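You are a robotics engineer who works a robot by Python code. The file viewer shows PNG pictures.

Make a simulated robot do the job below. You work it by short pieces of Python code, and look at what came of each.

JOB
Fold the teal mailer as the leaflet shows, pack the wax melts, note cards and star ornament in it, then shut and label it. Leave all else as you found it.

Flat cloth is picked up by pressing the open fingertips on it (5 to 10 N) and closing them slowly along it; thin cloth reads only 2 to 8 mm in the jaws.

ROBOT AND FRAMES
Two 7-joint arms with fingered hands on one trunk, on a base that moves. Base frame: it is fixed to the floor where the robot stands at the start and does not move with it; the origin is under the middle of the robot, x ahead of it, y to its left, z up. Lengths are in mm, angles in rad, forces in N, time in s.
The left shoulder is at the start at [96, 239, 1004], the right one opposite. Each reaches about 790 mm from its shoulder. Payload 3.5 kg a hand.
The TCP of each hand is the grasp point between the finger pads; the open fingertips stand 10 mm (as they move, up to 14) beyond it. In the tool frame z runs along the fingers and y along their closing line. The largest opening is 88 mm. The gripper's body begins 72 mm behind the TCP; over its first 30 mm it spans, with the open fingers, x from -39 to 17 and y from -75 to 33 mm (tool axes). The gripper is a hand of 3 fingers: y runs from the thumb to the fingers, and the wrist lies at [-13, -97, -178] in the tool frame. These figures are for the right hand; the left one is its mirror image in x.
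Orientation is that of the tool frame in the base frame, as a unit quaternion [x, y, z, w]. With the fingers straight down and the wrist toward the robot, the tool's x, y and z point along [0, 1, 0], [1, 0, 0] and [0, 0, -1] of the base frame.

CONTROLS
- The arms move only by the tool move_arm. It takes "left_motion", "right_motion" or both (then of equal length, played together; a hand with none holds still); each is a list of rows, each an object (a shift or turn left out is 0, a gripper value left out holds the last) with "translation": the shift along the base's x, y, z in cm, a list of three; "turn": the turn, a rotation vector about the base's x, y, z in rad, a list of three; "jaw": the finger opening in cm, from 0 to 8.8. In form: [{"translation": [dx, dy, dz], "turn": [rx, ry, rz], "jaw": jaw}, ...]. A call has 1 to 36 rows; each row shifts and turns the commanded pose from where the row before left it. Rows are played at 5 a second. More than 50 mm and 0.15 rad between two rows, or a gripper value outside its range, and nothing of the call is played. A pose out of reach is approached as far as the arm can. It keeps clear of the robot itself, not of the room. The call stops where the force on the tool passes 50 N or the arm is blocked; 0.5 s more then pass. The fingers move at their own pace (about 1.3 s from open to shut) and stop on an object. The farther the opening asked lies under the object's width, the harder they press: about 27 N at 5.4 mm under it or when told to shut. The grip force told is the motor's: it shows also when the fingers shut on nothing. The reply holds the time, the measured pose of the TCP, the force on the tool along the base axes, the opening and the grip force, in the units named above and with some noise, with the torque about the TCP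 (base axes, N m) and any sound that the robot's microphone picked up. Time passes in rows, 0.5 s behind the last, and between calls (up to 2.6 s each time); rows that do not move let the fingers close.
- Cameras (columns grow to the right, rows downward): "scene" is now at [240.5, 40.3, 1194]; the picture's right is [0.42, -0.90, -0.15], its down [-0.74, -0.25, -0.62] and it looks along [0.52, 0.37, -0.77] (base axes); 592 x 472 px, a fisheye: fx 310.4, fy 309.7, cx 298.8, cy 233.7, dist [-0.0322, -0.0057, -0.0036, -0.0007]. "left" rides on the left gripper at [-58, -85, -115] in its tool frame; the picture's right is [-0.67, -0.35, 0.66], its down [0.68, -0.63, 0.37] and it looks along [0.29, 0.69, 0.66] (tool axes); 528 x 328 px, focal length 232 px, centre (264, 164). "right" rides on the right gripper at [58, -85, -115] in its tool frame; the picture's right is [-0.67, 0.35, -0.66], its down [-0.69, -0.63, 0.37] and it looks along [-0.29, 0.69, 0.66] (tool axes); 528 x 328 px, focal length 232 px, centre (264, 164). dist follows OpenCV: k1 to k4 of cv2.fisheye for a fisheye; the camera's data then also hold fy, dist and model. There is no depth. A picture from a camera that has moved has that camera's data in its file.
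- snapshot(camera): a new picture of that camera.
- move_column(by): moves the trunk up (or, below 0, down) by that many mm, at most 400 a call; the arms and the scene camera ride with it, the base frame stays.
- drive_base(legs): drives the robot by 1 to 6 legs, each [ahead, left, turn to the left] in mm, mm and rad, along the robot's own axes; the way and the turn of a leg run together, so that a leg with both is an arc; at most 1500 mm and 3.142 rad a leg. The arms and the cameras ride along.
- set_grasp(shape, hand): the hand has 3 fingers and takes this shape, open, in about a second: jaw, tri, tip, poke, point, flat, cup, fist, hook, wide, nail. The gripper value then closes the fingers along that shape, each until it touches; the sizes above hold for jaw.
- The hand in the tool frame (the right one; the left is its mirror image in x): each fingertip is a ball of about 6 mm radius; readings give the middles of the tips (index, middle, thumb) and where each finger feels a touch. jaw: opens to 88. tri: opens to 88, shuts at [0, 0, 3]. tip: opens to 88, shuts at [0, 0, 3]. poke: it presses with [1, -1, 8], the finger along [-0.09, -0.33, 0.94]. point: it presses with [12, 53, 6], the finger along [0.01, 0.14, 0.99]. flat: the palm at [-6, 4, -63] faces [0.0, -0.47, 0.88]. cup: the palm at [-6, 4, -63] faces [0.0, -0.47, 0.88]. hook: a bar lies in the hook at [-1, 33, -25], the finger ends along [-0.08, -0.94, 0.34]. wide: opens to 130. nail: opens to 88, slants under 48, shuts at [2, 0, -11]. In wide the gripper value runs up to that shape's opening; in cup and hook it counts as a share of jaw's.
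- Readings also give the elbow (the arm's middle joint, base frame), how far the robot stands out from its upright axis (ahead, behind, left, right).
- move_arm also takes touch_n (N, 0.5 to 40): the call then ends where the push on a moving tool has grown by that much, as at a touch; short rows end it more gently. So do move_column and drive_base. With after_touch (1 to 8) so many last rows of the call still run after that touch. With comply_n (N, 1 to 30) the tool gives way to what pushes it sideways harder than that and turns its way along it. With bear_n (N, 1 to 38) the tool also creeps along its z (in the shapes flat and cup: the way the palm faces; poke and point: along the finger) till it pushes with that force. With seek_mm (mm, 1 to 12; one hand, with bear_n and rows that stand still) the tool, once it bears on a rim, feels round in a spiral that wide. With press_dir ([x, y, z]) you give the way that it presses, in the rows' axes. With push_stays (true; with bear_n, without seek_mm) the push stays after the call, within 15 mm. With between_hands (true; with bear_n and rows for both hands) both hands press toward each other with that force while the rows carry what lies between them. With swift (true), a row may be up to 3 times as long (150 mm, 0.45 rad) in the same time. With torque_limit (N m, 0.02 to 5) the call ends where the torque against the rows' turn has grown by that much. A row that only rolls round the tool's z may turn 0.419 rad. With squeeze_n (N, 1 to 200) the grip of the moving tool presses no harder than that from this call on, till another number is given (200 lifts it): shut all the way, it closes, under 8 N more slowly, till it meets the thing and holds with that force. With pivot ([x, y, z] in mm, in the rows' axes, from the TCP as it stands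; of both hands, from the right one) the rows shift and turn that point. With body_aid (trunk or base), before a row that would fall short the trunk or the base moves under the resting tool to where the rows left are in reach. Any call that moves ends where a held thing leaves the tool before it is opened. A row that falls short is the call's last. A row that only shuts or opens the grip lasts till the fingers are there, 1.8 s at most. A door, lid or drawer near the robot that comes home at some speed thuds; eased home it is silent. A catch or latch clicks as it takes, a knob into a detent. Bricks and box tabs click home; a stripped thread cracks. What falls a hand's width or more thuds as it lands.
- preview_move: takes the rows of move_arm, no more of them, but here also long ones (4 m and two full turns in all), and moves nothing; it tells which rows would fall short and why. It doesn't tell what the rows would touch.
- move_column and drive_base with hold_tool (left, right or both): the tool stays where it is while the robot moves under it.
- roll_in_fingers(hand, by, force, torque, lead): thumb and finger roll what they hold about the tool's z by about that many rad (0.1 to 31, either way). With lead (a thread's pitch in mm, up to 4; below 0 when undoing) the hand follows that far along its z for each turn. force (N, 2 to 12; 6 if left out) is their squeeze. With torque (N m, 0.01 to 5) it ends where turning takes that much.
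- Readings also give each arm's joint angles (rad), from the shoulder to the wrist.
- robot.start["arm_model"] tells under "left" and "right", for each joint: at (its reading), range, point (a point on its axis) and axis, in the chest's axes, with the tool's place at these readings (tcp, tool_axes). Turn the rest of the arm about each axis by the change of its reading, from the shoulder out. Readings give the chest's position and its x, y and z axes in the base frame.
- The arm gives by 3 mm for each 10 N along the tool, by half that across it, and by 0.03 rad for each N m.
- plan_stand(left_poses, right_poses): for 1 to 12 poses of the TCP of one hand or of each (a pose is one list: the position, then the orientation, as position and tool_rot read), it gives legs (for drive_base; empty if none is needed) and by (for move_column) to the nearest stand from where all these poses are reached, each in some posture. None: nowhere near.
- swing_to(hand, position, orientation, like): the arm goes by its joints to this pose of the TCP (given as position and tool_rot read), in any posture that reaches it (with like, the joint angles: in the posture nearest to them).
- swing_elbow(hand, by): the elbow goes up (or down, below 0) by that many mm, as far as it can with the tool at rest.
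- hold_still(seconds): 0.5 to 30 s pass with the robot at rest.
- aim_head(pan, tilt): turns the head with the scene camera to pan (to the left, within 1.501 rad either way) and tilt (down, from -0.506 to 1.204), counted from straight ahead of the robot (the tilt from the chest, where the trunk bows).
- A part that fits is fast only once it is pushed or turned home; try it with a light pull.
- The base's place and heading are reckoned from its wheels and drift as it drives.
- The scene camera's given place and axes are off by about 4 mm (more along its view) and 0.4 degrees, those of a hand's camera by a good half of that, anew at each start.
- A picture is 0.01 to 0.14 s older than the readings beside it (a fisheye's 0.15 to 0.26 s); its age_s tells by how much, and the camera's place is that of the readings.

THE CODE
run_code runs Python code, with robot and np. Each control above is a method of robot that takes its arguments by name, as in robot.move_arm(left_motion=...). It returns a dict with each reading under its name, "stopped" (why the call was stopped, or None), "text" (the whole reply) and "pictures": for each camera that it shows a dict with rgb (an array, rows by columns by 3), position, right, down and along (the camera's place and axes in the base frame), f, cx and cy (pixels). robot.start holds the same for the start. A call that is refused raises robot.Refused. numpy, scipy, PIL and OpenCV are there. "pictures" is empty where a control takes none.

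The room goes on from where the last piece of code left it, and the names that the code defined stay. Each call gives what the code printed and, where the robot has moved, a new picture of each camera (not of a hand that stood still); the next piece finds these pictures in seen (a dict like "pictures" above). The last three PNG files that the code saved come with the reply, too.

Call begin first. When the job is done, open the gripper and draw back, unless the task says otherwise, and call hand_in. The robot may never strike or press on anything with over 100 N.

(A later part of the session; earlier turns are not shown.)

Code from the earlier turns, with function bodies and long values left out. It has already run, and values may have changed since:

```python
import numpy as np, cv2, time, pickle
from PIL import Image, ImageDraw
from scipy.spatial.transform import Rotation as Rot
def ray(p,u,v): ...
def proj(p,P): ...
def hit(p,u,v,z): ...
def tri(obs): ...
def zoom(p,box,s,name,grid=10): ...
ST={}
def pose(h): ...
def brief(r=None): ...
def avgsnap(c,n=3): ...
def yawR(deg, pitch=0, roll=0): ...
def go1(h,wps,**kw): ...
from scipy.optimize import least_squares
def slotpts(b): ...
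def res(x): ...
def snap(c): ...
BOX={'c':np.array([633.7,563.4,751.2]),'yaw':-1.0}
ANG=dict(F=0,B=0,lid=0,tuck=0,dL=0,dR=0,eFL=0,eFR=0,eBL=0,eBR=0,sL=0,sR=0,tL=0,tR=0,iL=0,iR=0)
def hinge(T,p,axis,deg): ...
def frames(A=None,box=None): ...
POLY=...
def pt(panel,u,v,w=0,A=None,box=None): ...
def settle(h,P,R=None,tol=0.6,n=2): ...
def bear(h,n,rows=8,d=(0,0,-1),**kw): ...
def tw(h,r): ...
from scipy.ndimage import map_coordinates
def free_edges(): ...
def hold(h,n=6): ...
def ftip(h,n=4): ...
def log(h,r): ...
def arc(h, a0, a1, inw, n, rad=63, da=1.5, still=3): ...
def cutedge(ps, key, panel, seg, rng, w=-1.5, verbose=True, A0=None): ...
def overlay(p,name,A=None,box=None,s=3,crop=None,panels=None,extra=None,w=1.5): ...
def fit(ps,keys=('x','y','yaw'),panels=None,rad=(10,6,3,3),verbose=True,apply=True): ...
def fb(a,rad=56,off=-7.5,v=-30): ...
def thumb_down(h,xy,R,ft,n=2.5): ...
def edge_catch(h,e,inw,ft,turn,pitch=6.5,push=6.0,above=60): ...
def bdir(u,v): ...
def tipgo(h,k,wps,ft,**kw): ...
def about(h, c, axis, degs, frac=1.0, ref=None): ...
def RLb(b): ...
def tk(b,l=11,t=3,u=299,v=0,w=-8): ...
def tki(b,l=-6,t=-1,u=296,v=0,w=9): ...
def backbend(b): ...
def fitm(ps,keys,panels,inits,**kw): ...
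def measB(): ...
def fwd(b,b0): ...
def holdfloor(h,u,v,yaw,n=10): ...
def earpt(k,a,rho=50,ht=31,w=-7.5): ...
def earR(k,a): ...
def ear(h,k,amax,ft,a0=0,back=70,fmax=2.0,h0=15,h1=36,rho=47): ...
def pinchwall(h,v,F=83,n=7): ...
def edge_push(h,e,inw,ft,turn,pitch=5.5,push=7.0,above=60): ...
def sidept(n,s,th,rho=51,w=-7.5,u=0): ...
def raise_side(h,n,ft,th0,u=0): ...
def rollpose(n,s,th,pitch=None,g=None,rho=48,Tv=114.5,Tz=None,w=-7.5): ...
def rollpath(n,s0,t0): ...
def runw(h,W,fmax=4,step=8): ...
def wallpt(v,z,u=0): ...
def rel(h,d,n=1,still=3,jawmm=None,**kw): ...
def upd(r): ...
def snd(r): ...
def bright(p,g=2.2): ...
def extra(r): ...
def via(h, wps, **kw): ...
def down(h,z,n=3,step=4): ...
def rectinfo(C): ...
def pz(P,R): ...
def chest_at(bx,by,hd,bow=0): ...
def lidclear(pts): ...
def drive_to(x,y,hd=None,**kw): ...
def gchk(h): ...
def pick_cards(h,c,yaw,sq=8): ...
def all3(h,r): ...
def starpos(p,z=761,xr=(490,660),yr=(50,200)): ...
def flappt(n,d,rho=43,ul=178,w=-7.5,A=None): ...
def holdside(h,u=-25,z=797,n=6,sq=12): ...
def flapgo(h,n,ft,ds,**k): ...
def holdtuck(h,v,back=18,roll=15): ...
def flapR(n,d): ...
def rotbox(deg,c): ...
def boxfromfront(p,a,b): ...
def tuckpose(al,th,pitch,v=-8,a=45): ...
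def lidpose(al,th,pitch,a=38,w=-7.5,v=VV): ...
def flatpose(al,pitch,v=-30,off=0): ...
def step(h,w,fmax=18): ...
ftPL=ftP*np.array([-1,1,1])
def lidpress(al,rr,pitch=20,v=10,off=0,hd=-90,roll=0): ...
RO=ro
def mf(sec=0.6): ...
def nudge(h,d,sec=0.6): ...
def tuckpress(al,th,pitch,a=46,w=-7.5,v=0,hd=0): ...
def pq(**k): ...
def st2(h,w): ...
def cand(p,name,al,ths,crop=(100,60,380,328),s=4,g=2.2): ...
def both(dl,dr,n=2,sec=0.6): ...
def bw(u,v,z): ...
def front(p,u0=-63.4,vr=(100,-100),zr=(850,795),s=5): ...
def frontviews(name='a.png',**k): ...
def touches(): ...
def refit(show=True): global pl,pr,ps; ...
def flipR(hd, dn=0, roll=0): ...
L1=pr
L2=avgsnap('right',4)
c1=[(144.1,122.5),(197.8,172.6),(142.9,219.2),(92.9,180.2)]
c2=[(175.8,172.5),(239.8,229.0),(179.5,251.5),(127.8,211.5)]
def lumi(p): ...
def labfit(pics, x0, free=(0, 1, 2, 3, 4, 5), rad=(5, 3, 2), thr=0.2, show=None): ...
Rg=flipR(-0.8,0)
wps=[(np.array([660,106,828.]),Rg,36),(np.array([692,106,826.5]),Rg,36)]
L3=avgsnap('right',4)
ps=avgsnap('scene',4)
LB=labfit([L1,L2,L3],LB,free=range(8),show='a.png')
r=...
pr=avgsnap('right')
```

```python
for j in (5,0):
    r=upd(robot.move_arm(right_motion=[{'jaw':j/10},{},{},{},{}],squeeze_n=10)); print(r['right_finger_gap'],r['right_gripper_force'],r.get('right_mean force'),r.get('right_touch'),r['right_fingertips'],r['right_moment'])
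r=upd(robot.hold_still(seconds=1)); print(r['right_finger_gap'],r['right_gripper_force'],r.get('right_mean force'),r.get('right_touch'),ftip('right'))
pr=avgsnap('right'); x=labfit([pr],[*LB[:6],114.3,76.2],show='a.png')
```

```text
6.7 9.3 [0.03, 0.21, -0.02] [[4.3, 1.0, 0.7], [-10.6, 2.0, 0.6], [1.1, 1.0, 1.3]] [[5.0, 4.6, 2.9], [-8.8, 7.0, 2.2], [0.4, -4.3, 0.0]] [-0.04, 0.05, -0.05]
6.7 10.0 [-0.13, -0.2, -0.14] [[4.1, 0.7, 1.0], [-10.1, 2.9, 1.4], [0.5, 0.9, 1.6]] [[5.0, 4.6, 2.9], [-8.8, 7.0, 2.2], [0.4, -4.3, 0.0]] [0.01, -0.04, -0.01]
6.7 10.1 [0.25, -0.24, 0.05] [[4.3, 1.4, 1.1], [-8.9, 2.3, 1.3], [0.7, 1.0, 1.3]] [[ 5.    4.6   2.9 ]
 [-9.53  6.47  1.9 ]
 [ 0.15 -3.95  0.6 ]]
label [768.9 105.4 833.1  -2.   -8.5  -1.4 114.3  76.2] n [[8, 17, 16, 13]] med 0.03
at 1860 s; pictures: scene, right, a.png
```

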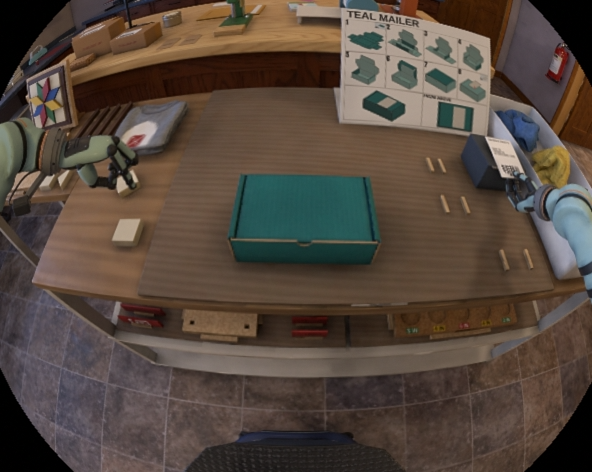

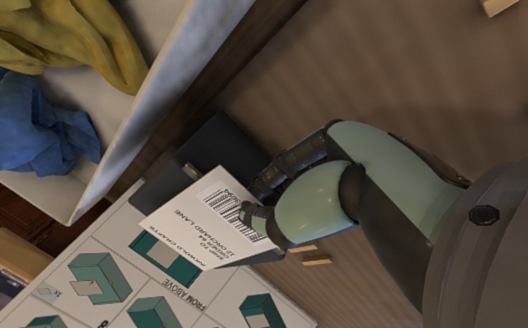

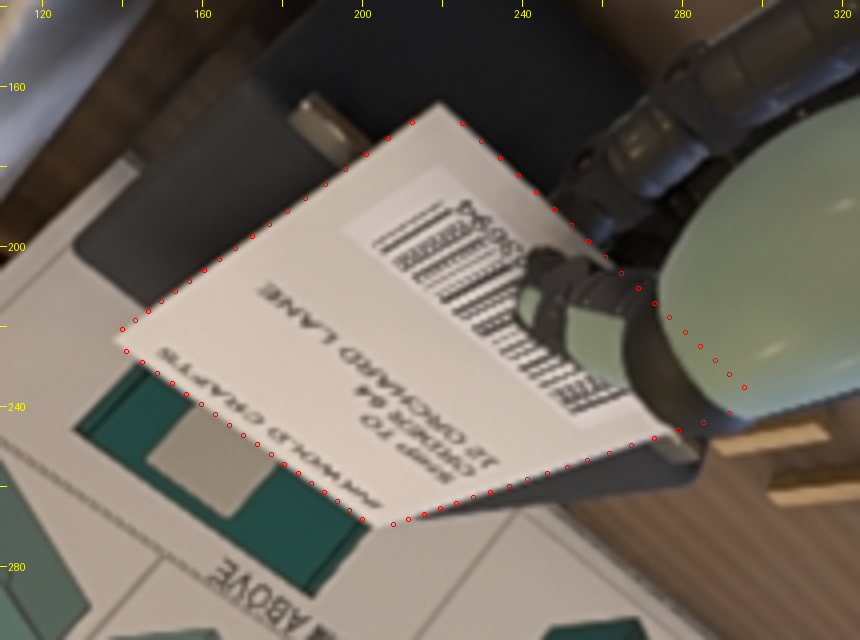

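```python
def inhand(x,h='right'):
    P,R=pose(h); return R.inv().apply(x[:3]-P), R.inv()*Rot.from_euler('ZYX',x[3:6],degrees=True)
def labpred(h='right'):
    P,R=pose(h); return np.r_[P+R.apply(IH[0]),(R*IH[1]).as_euler('ZYX',degrees=True),114.3,76.2]
IH=inhand(x); print(IH[0])
P,R=pose('right')
r=go1('right',[(P+[-3,0,12],Rg)],step=3,touch_n=6)
r=go1('right',[(P+[-30,0,60],Rg)],step=8)
print(mf()[1],ST['right_finger_gap'],ST.get('right_touch'))
pr=avgsnap('right'); x=labfit([pr],labpred(),show='a.png'); ih=inhand(x); print(ih[0],(ih[1]*IH[1].inv()).as_rotvec(degrees=True))
```

```text
[-1.11 -6.86 48.63]
t=1860.9 stop=None
 L p=[600.6 790.1 899.4] z=[ 0.12 -0.32 -0.94] y=[ 0.32 -0.88  0.35] F=[-0.4 -0.4  0.6] gap=0.2 gf=0.1
 R p=[717.7 104.4 837.9] z=[ 1.   -0.02 -0.  ] y=[-0.  0. -1.] F=[-0.6  0.8  0.2] gap=5.7 gf=10.0
  | right_touch: [[3.7, 1.1, 0.9], [-8.9, 1.0, 0.4], [0.1, 0.8, 1.3]]
  | right joints allow a turn about the tool's z of: [6.283, -3.316]
  | stops so far: 2, the hardest at 55 N
t=1862.8 stop=None
 L p=[600.5 790.  899.4] z=[ 0.12 -0.32 -0.94] y=[ 0.32 -0.88  0.35] F=[-0.2  0.5  0.5] gap=0.2 gf=0.0
 R p=[691.  105.2 886.2] z=[ 1.   -0.01 -0.  ] y=[ 0.  0. -1.] F=[ 1.1 -0.7  0.3] gap=5.7 gf=10.0
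  | right_touch: [[3.7, 0.8, 1.3], [-9.6, 0.8, 0.9], [0.1, 0.6, 1.4]]
  | right joints allow a turn about the tool's z of: [6.283, -3.316]
  | stops so far: 2, the hardest at 55 N
[-0.05  0.05  0.07] 5.7 [[3.6, 1.1, 1.1], [-9.7, 0.7, 0.6], [0.3, 0.7, 1.3]]
label [737.6 105.2 894.1  -2.1  -9.1  -2.7 114.3  76.2] n [[8, 2, 11, 4]] med 0.06
[-0.56 -7.82 46.4 ] [ 0.43  0.13 -1.36]
at 1863 s; pictures: scene, right, a.png
```

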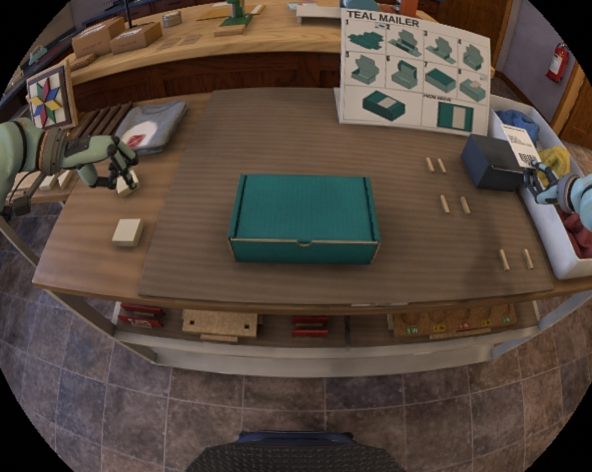

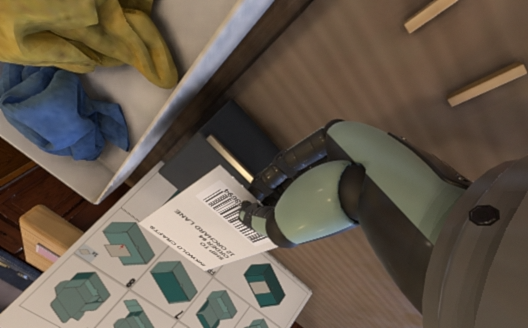

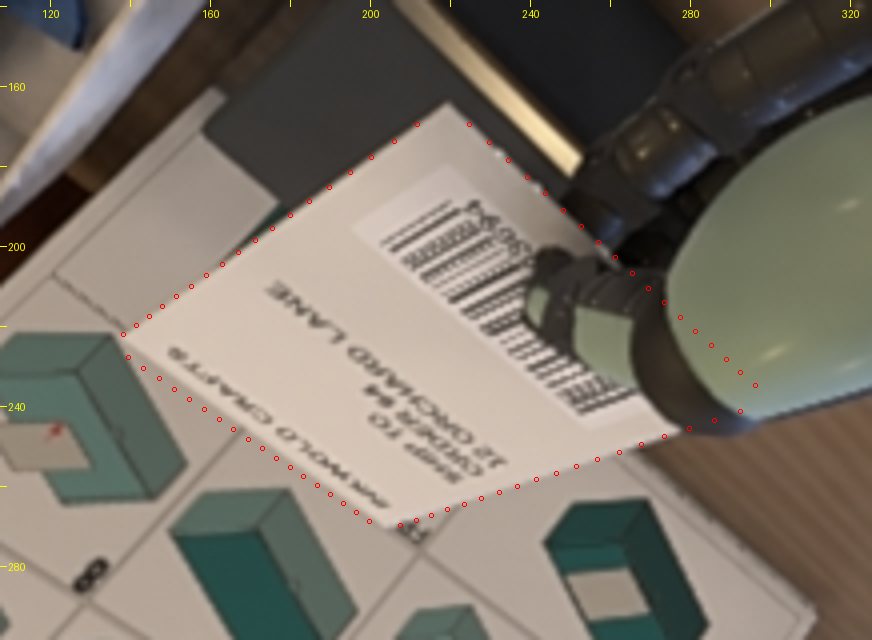

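```python
import cv2
zoom(L1,(50,200,165,295),10,'a.png',grid=10)
P,R=pose('right')
wps=[(np.array([640,250,900.]),flipR(0,8)),(np.array([600,420,900.]),flipR(0,14)),(np.array([585,528,880.]),flipR(0,17)),(np.array([585,528,832.]),flipR(0,17)),(np.array([540,528,832.]),flipR(0,17))]
print(pq(R=wps))
for k in ('F','sL','tL','lid'): print(k,POLY[k])
```

```text
every row is in reach
F [(-66.0, -104.5), (-129.0, -104.5), (-129.0, -10), (-120.0, -6), (-118.0, 0), (-120.0, 6), (-129.0, 10), (-129.0, 104.5), (-66.0, 104.5)]
sL [(-67.5, 105.5), (-67.5, 171), (67.5, 171), (67.5, 105.5)]
tL [(-63.5, 171), (-63.5, 177.5), (63.5, 177.5), (63.5, 171)]
lid [(129, -96.5), (257, -96.5), (257, 96.5), (129, 96.5)]
at 1863 s; pictures: scene, a.png
```

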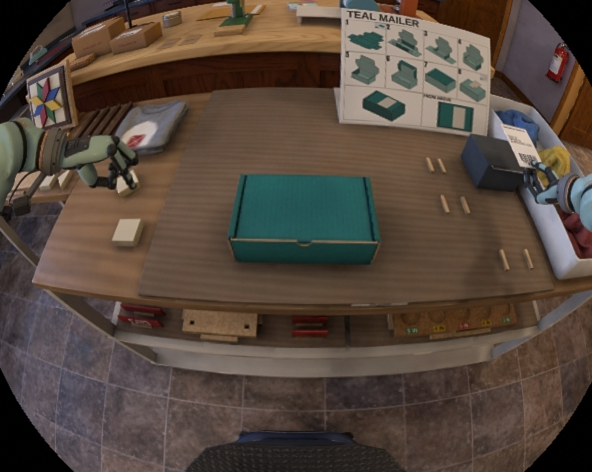

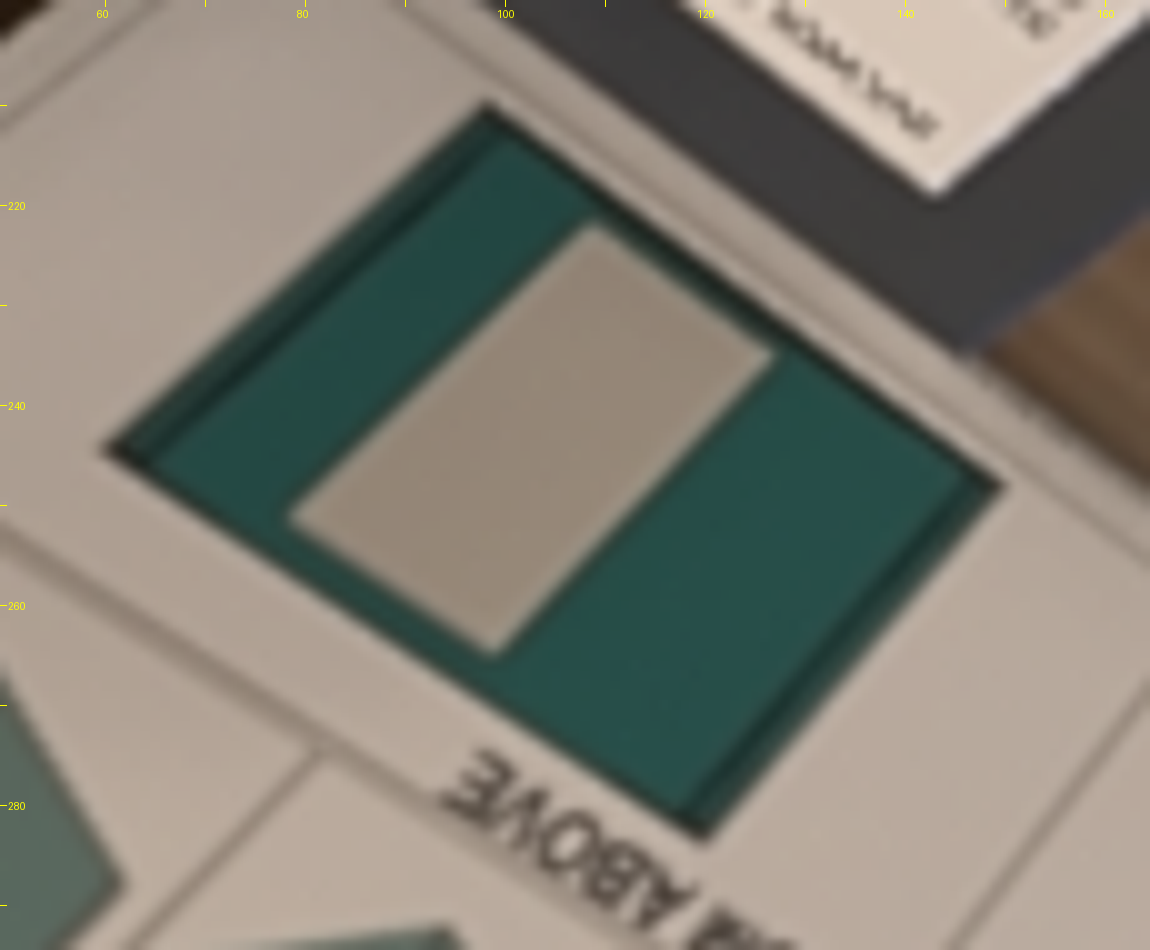

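```python
Hh=cv2.getPerspectiveTransform(np.float32([(487,98),(1008,487),(705,845),(98,450)]),np.float32([(-68.5,-108),(-68.5,108),(68.5,108),(68.5,-108)]))
q=cv2.perspectiveTransform(np.float32([[(592,220),(776,353),(495,659),(286,519)]]),Hh)[0]; print(q,q.mean(0))
ps=avgsnap('scene',5)
ANG['lid']=92; ANG['tuck']=90
fit([ps],('x','y','yaw'),['F','sL','sR'])
for w in wps[:3]:
    r=go1('right',[w],step=15,astep=0.06,quiet=True); print(pose('right')[0],r['right_finger_gap'],r.get('right_touch'),r['right_elbow'],r['right_joint angles'])
    if r['bad']: break
r=upd(robot.hold_still(seconds=1))
pr=avgsnap('right',4); x=labfit([pr],labpred(),show='a.png'); ih=inhand(x); print(ih[0],(ih[1]*IH[1].inv()).as_rotvec(degrees=True))
```

```text
[[-58.06 -57.33]
 [-58.82  16.3 ]
 [ 57.74  18.08]
 [ 57.24 -56.64]] [ -0.48 -19.9 ]
fit {'x': 630.8, 'y': 543.3, 'yaw': -3.1} n [120] med 0.73
[638.7 249.8 901. ] 4.5 [[4.7, 1.0, 1.5], [-9.0, 0.7, 1.3], [0.5, 1.3, 2.2]] [304.3, 39.5, 958.2] [0.833, 1.438, -0.248, 2.306, 1.447, -1.635, -1.634]
[600.5 420.4 900.4] 0.8 [[4.5, 0.8, 1.4], [-8.6, 0.9, 1.5], [0.5, 0.0, 1.6]] [447.6, 151.5, 976.4] [1.553, 1.021, -0.894, 2.368, 1.778, -2.267, -0.805]
[585.3 529.9 880.4] 0.8 [[5.5, 1.0, 1.8], [-8.8, 0.9, 1.8], [0.1, 0.0, 2.9]] [493.8, 262.9, 990.8] [1.768, 0.675, -1.121, 2.175, 1.855, -2.354, -0.527]
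label [633.7 531.  874.5   0.1   6.3  -0.5 114.3  76.2] n [[7, 18, 18, 17]] med 0.01
[-0.9  -8.57 48.02] [ 2.26 -1.54  1.  ]
at 1872 s; pictures: scene, right, a.png
```

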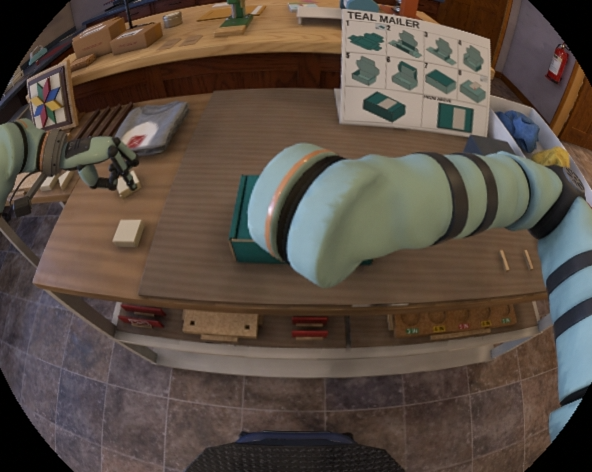

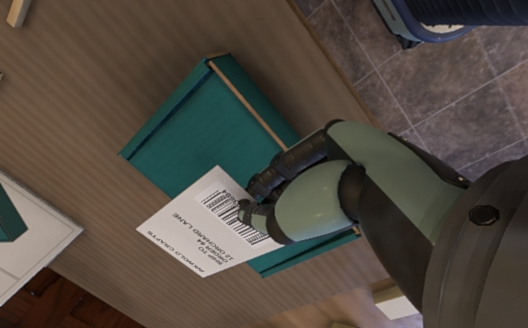

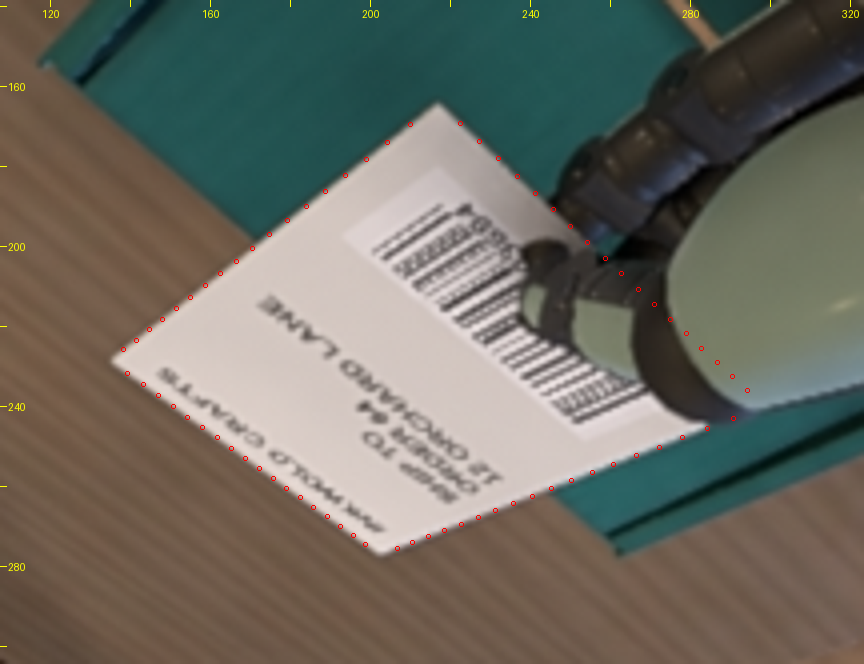

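```python
IH=ih
Rl=yawR(-90,20,RO)
wl=[(np.array([690,690,890.]),Rl)]
print(pq(L=wl+[(np.array([683,526,860.]),Rl),(np.array([683,526,825.]),Rl)]))
r=via('left',wl); brief(r)
r=upd(robot.hold_still(seconds=1))
pr=avgsnap('right',4); pl=avgsnap('left',4)
zoom(pr,(100,35,380,295),4,'a.png',grid=10)
Image.fromarray(pl['rgb']).resize((1584,984),Image.BICUBIC).save('b.png')
```

```text
every row is in reach
t=1873.5 stop=None
 L p=[690.8 691.1 890.4] z=[-0.24 -0.35 -0.91] y=[ 0.09 -0.94  0.34] F=[0.  0.9 0. ] gap=0.2 gf=0.0
 R p=[585.4 529.4 880.3] z=[ 0.96  0.01 -0.29] y=[-0.29 -0.   -0.96] F=[-0.1  0.6  0.2] gap=0.2 gf=10.3
  | right_touch: [[6.4, 0.8, 2.5], [-10.7, 1.2, 2.0], [1.4, -0.3, 2.0]]
  | left joints allow a turn about the tool's z of: [0.349, -2.967]
  | stops so far: 2, the hardest at 55 N
at 1874 s; pictures: scene, left, a.png, b.png
```

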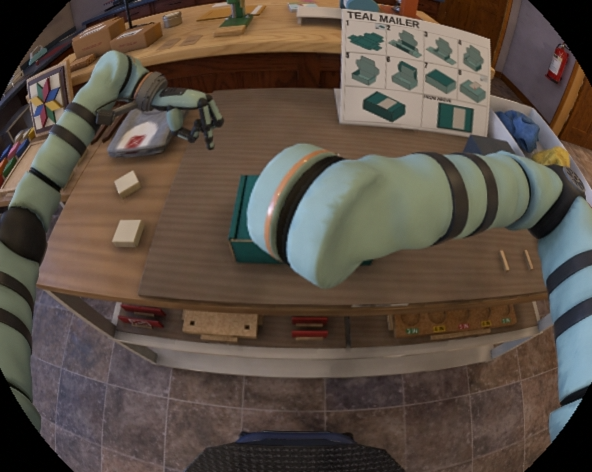

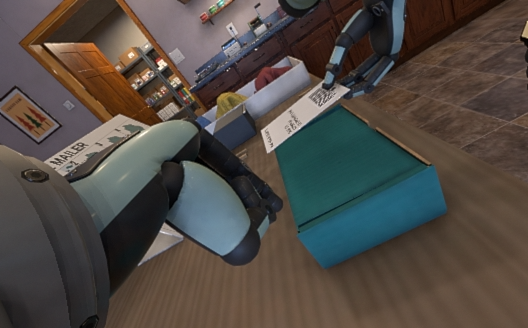

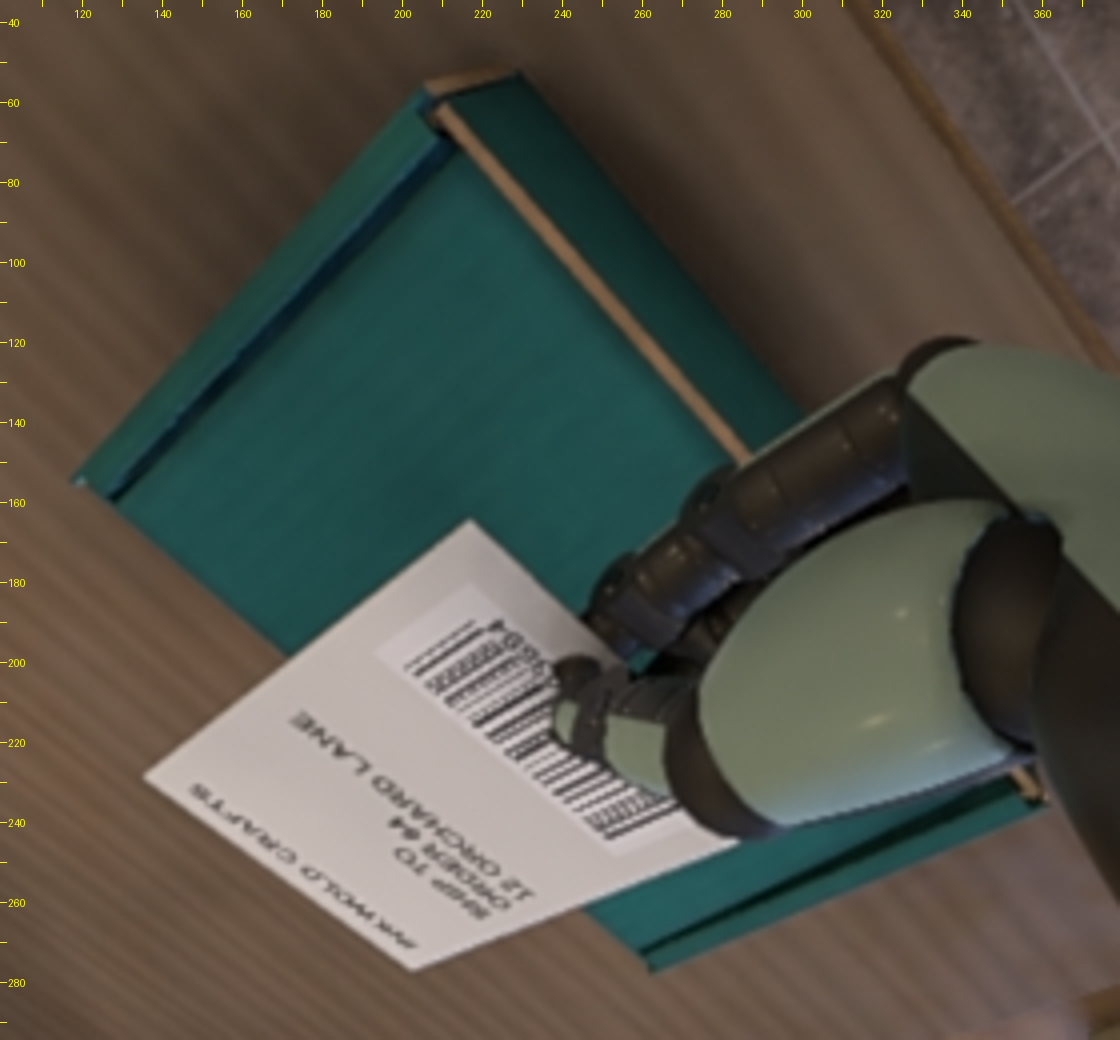

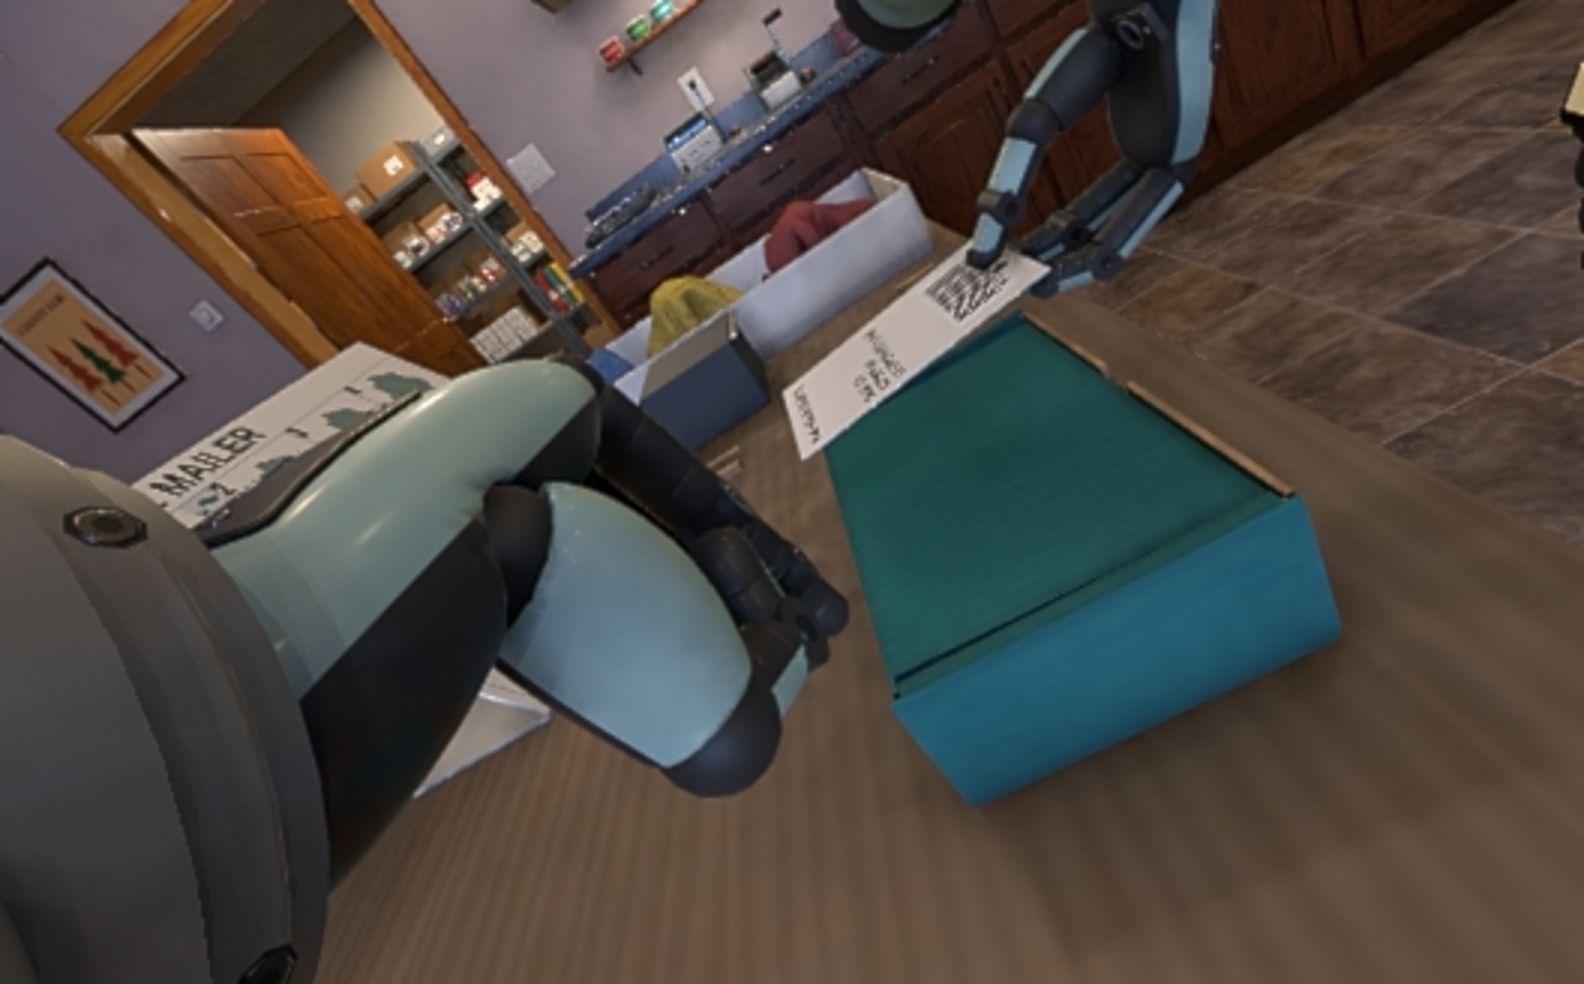

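```python
zc=lambda X,Y,o=(100,35),s=4:(o[0]+X/s-.5,o[1]+Y/s-.5)
cr=[zc(423,83),zc(70,481),zc(651,973),zc(1049,803)]
for z in (815,816,817):
    C=np.array([hit(pr,*c,z) for c in cr]); print(z,C[:,:2].round(1).tolist(),C.mean(0)[:2],'w',np.linalg.norm(C[2]-C[1]).round(1),np.linalg.norm(C[3]-C[0]).round(1),'d',np.linalg.norm(C[1]-C[0]).round(1),np.linalg.norm(C[2]-C[3]).round(1))
lc=lambda X,Y:(X/3-.5,Y/3-.5)
print(tri([(pr,*cr[2]),(pl,*lc(891,705))]),tri([(pr,*cr[3]),(pl,*lc(1305,496))]),tri([(pr,*cr[0]),(pl,*lc(1020,311))]))
C=np.array([hit(pr,*c,816) for c in cr]); d=(C[2]+C[3]-C[0]-C[1]); print('yaw',np.degrees(np.arctan2(-d[0],d[1])))
x=labfit([pr],labpred()); x2=labfit([pr,pl],labpred(),show='a.png')
fit([pr],('x','y','yaw'),['F','sL','sR'],apply=False); fit([pl],('x','y','yaw'),['F','sL','sR'],apply=False)
```

```text
815 [[560.2, 437.2], [695.6, 434.7], [701.1, 652.0], [565.1, 654.2]] [630.5  544.52] w 217.4 217.0 d 135.5 136.0
816 [[559.8, 437.4], [694.5, 434.9], [700.0, 651.0], [564.7, 653.2]] [629.77 544.11] w 216.2 215.8 d 134.7 135.3
817 [[559.5, 437.6], [693.4, 435.1], [698.9, 650.0], [564.4, 652.1]] [629.03 543.7 ] w 214.9 214.6 d 134.0 134.5
(array([701.13, 651.77, 815.29]), [0.2, 0.2]) (array([565.72, 654.91, 814.14]), [0.3, 0.3]) (array([561.74, 436.52, 813.65]), [1.1, 1.1])
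yaw -1.3784430093480518
label [633.9 530.6 874.4   0.    6.3  -0.4 114.3  76.2] n [[6, 18, 18, 17]] med 0.01
label [634.7 530.8 873.8  -0.    6.1  -0.6 114.3  76.2] n [[6, 18, 18, 17], [8, 18, 18, 18]] med 0.25
fit {'x': 631.9, 'y': 542.0, 'yaw': -3.8} n [53] med 0.47
fit {'x': 631.2, 'y': 546.0, 'yaw': -1.4} n [92] med 0.23
at 1874 s; pictures: a.png
```

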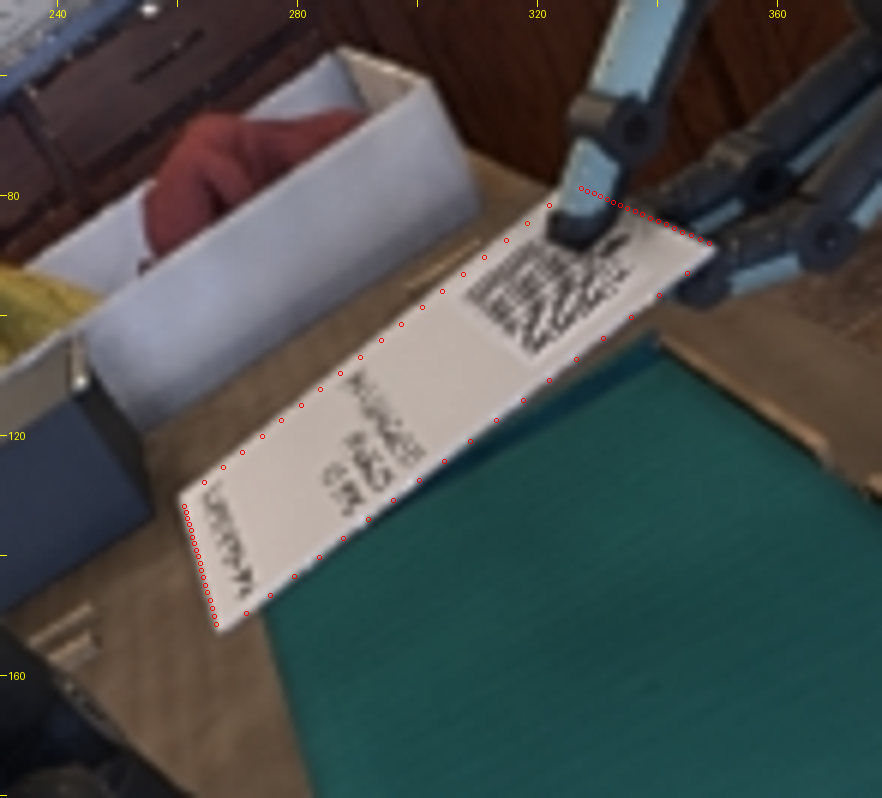

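```python
BOX['c'][:2]=[630.6,544.7]; BOX['yaw']=-1.4
def hity(p,u,v,y):
    o,d=ray(p,u,v); return o+d*(y-o[1])/d[1]
for X,Y in ((1042,298),(1112,280),(1190,190),(1215,130)): print(hity(pl,*lc(X,Y),539)-pose('right')[0])
IH=inhand(x2*0.5+x*0.5)
def labpose(tilt,h=0,du=0,dv=0):
    # hand pose so that label's far edge is at u=+57.15, z=815+h
    Rw=Rot.from_euler('ZYX',[BOX['yaw'],tilt,0],degrees=True)
    far=bw([57.0+du],[-19.5+dv],[815+h])[0]; c=far-Rw.apply([57.15,0,0])
    R=Rw*IH[1].inv(); return c-R.apply(IH[0]),R
w=labpose(11,10); print(w[0],w[1].apply([0,0,1]))
print(pq(R=[labpose(11,30),w,labpose(11,0),(labpose(11,0)[0]+[-50,0,5],w[1])]))
r=go1('right',[labpose(11,30)],step=6,astep=0.04,quiet=True); r=go1('right',[w],step=4,quiet=True); brief(r)
r=upd(robot.hold_still(seconds=1))
pr=avgsnap('right',4); pl=avgsnap('left',4)
x=labfit([pr],labpred()); x2=labfit([pr,pl],labpred(),show='a.png')
def labrel(x):
    R=Rot.from_euler('ZYX',x[3:6],degrees=True); Rb=Rot.from_euler('z',-BOX['yaw'],degrees=True)
    for a,b in ((-1,-1),(-1,1),(1,1),(1,-1)):
        print((Rb.apply(x[:3]+R.apply([a*57.15,b*38.1,0])-BOX['c'])+[0,0,BOX['c'][2]]).round(1),end=' ')
    print()
labrel(x); labrel(x2)
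```

```text
[ -8.24   9.4  -21.44]
[-35.61   9.4  -31.18]
[-73.89   9.4  -16.11]
[-88.43   9.4   -1.05]
[582.9  525.26 846.2 ] [ 0.93 -0.02 -0.37]
every row is in reach
t=1876.7 stop=None
 L p=[690.7 691.8 891.5] z=[-0.24 -0.35 -0.91] y=[ 0.09 -0.94  0.33] F=[-0.1  0.4 -0.3] gap=0.2 gf=0.1
 R p=[583.5 526.2 846.7] z=[ 0.93 -0.02 -0.37] y=[-0.37  0.01 -0.93] F=[-0.6  1.3  0.2] gap=1.4 gf=9.4
  | right_touch: [[5.5, 1.5, 2.2], [-8.7, 0.3, 2.0], [1.3, -0.2, 1.9]]
  | right joints allow a turn about the tool's z of: [2.443, -1.745]
  | stops so far: 2, the hardest at 55 N
label [631.7 525.  838.9  -1.1  11.8   2.7 114.3  76.2] n [[6, 18, 18, 18]] med 0.0
label [632.7 525.4 837.9  -1.4  11.5   2.5 114.3  76.2] n [[6, 18, 18, 18], [8, 18, 18, 18]] med 0.28
[-54.5 -58.  848.8] [-54.2  18.1 852.4] [ 57.7  18.7 828.9] [ 57.4 -57.4 825.4] 
[-53.8 -57.4 847.6] [-53.1  18.8 850.9] [ 58.9  18.8 828.1] [ 58.2 -57.3 824.8]
at 1878 s; pictures: scene, right, a.png
```

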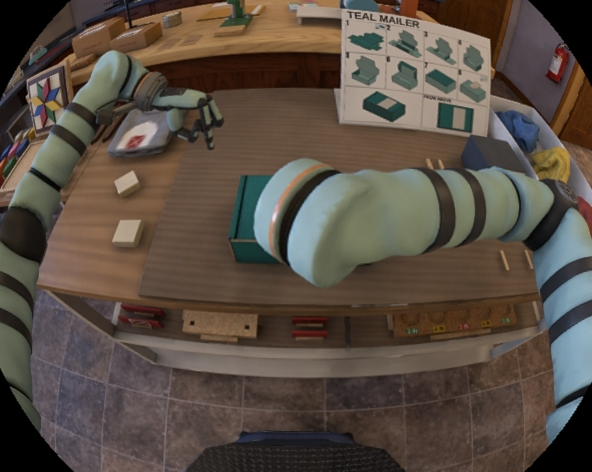

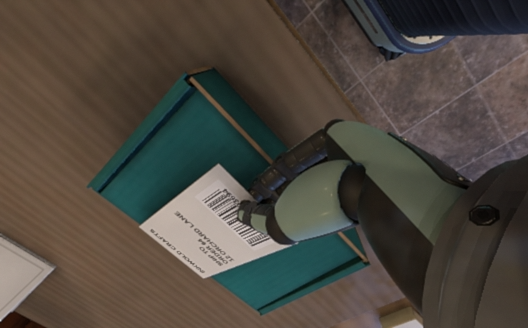

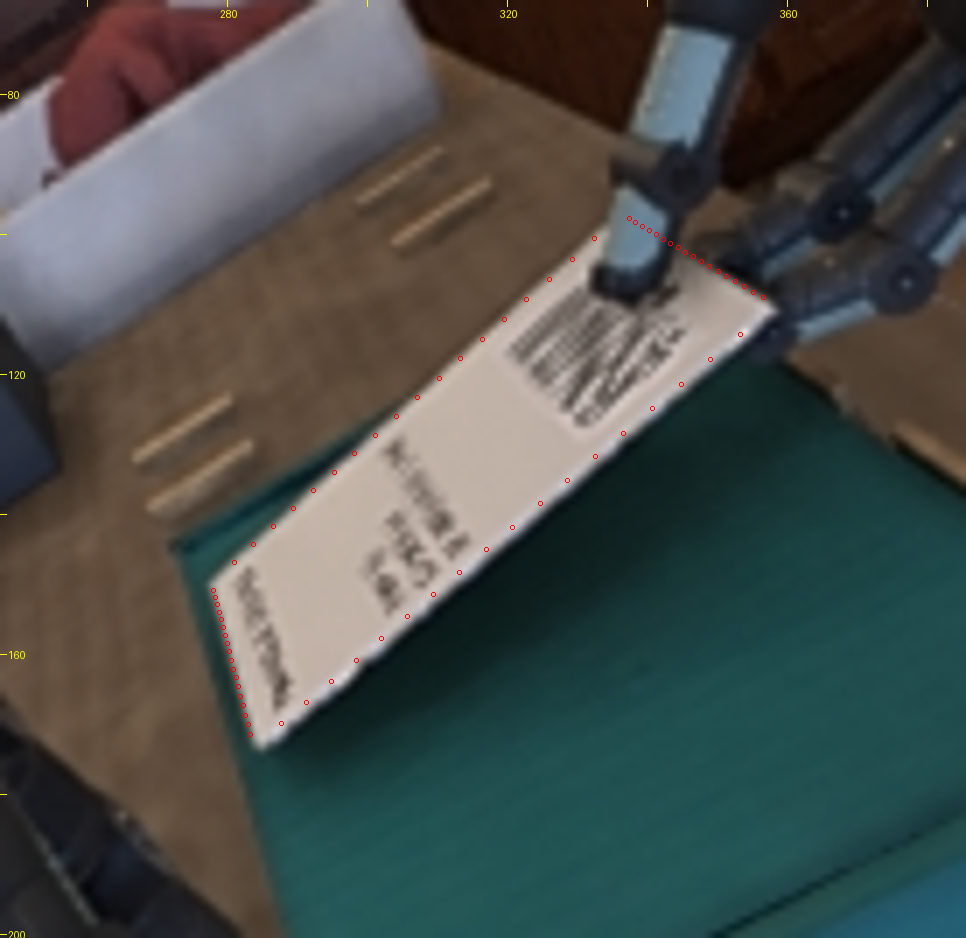

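```python
IH=inhand(0.5*x+0.5*x2)
w=labpose(14,5); print(w[0],pq(R=[w,labpose(14,0),(labpose(14,0)[0]+[-40,0,8],w[1])]))
r=go1('right',[labpose(14,8)],step=4,astep=0.03,quiet=True)
def lfin(u,v,z,R=Rl): return (bw([u],[v],[z])[0]-R.apply(ftPL[0]),R)
r=via('left',[lfin(52,40,875),lfin(50,-19.5,850)]); brief(r)
r=upd(robot.hold_still(seconds=1))
pr=avgsnap('right',4); pl=avgsnap('left',4)
x=labfit([pr],labpred()); x2=labfit([pr,pl],labpred(),show='a.png'); labrel(x); labrel(x2); print(ftip('left'))
```

```text
[583.15 526.12 844.24] every row is in reach
t=1881.2 stop=None
 L p=[684.3 522.7 853.3] z=[-0.25 -0.34 -0.91] y=[ 0.09 -0.94  0.33] F=[-0.1 -1.  -1.1] gap=0.2 gf=0.1
 R p=[582.5 524.8 847.4] z=[ 0.91 -0.03 -0.41] y=[-0.41 -0.03 -0.91] F=[0.7 0.2 0.3] gap=1.4 gf=10.0
  | right_touch: [[4.2, 0.8, 1.8], [-7.9, 0.2, 2.1], [0.7, -0.1, 2.2]]
  | left joints allow a turn about the tool's z of: [0.349, -2.967]
  | stops so far: 2, the hardest at 55 N
label [631.6 525.3 836.2  -1.2  14.3   0.1 114.3  76.2] n [[6, 18, 18, 17]] med 0.0
label [631.  525.2 836.6  -1.3  14.3  -0.1 114.3  76.2] n [[6, 18, 18, 17], [0, 18, 18, 18]] med 0.03
[-53.8 -57.7 850.3] [-54.   18.5 850.4] [ 56.8  18.9 822.2] [ 57.  -57.3 822.1] 
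[-54.4 -57.7 850.8] [-54.6  18.5 850.7] [ 56.2  18.8 822.5] [ 56.4 -57.4 822.6] 
[[ -2.1   0.4   2.7]
 [  7.9  -3.1 -38.8]
 [ -4.6  -3.1 -33.6]]
at 1884 s; pictures: scene, right, left, a.png
```

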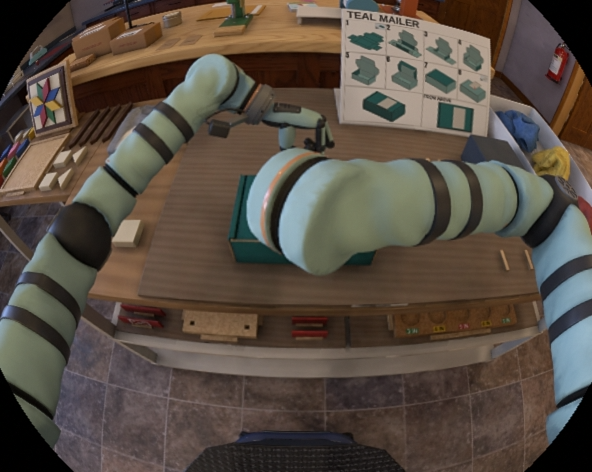

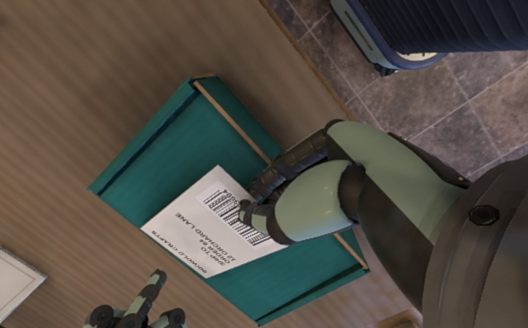

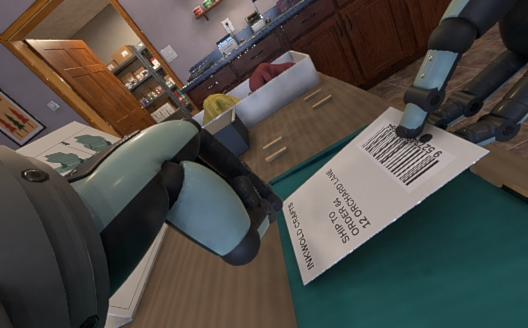

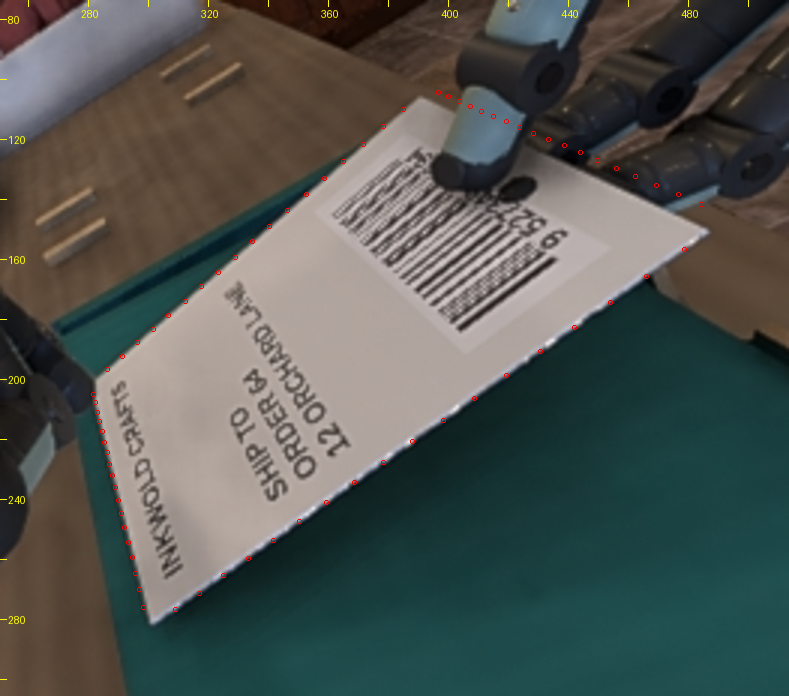

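```python
x3=labfit([pr,pl],x2,free=range(8),rad=(6,3,2)); 
nudge('right',[0,0,-3.5])
pr=avgsnap('right'); x=labfit([pr],labpred()); labrel(x)
nudge('right',[0,0,-3.5])
r=upd(robot.hold_still(seconds=0.6)); print(r['right_finger_gap'],r.get('right_touch'))
pr=avgsnap('right',4); pl=avgsnap('left',4)
x=labfit([pr],labpred()); x2=labfit([pr,pl],labpred(),show='a.png'); labrel(x); labrel(x2)
```

```text
label [632.1 525.2 836.3  -1.3  14.   -0.  111.4  76.1] n [[6, 18, 18, 18], [10, 18, 18, 18]] med 0.01
right [582.2 523.6 842.3] FL [-0.26 -0.22  0.1 ] FR [ 0.06 -0.16  0.02] []
label [630.8 524.9 832.1  -0.4  14.3  -0.6 114.3  76.2] n [[6, 18, 18, 17]] med 0.0
[-53.9 -58.8 846.7] [-55.4  17.3 845.9] [ 55.3  19.3 817.6] [ 56.8 -56.9 818.4] 
right [583.4 524.5 841.7] FL [ 0.06 -0.67  0.16] FR [ 0.16 -0.22 -0.06] []
1.0 [[4.6, 1.2, 1.5], [-9.0, 0.8, 1.6], [0.6, 0.2, 2.4]]
label [632.5 525.3 830.4  -1.3  12.4  -1.8 114.3  76.2] n [[6, 18, 18, 17]] med 0.0
label [631.5 525.3 830.7  -1.2  12.4  -1.9 114.3  76.2] n [[6, 18, 18, 17], [0, 18, 18, 18]] med 0.17
[-53.1 -57.5 843.9] [-53.8  18.6 841.5] [ 57.8  18.8 816.9] [ 58.5 -57.4 819.3] 
[-54.1 -57.6 844.2] [-54.8  18.5 841.7] [ 56.8  18.9 817.3] [ 57.6 -57.2 819.7]
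at 1887 s; pictures: scene, right, a.png
```

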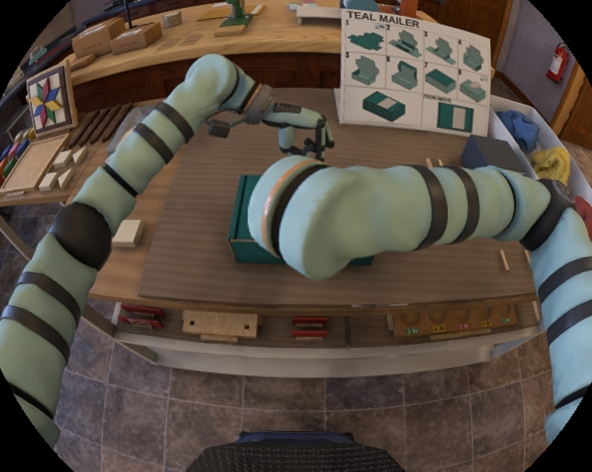

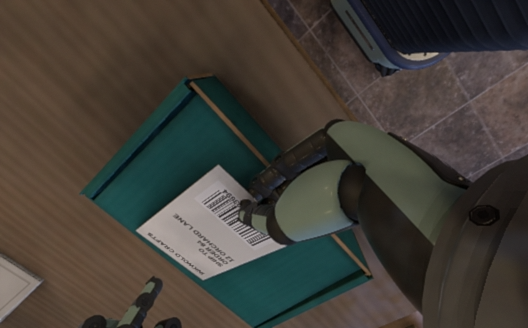

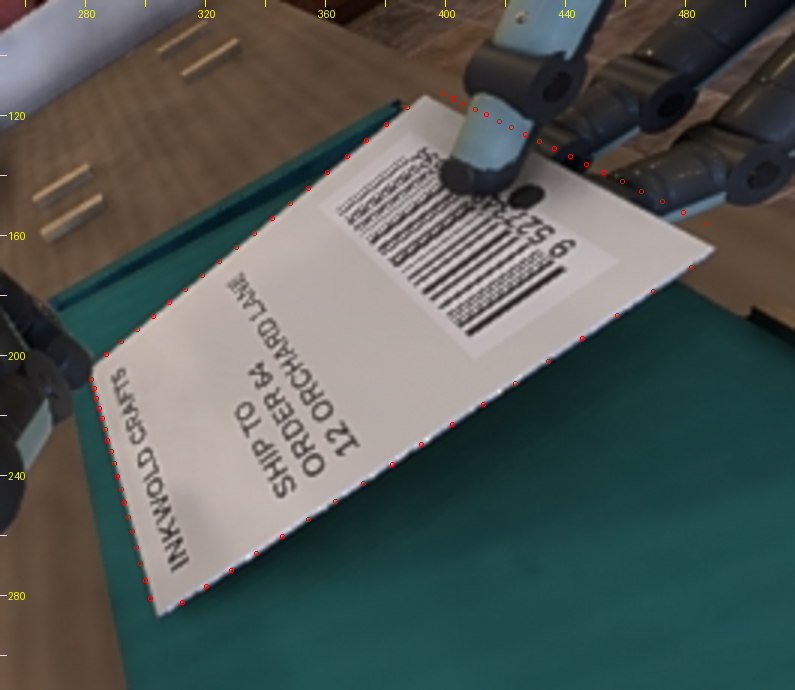

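```python
ih=inhand(x); print(ih[0]-IH[0],(ih[1]*IH[1].inv()).as_rotvec(degrees=True)); print(pose('right')[1].apply([0,0,1]),pose('right')[1].apply([1,0,0]))
nudge('right',[0,0,-2.0])
pr=avgsnap('right',4); x=labfit([pr],labpred()); labrel(x)
ih=inhand(x); print(ih[0]-IH[0],(ih[1]*IH[1].inv()).as_rotvec(degrees=True)); print(pose('right')[1].apply([0,0,1]),pose('right')[1].apply([1,0,0]))
r=via('left',[lfin(50,-19.5,830)]); print(pose('left')[0],mf()[:2])
pl=avgsnap('left',4); Image.fromarray(pl['rgb']).resize((1584,984),Image.BICUBIC).save('a.png')
```

```text
[-1.81  0.34  0.77] [ 1.8   0.29 -1.87]
[ 0.91 -0.03 -0.41] [-0.02 -1.    0.04]
right [583.4 525.3 838.1] FL [ 0.18 -0.02  0.04] FR [-0.36 -0.04 -0.14] []
label [632.1 523.7 830.7  -1.5  11.1  -1.8 114.3  76.2] n [[6, 18, 18, 17]] med 0.01
[-53.9 -59.  842.8] [-54.3  17.2 840.5] [ 57.9  17.  818.5] [ 58.2 -59.1 820.9] 
[ 0.74 -2.96 -1.1 ] [ 3.18  0.51 -1.77]
[ 0.91 -0.03 -0.41] [-0.02 -1.    0.04]
[682.7 523.6 832.5] (array([0.3 , 0.02, 0.15]), array([ 0.05, -0.02, -0.23]))
at 1890 s; pictures: scene, left, a.png
```

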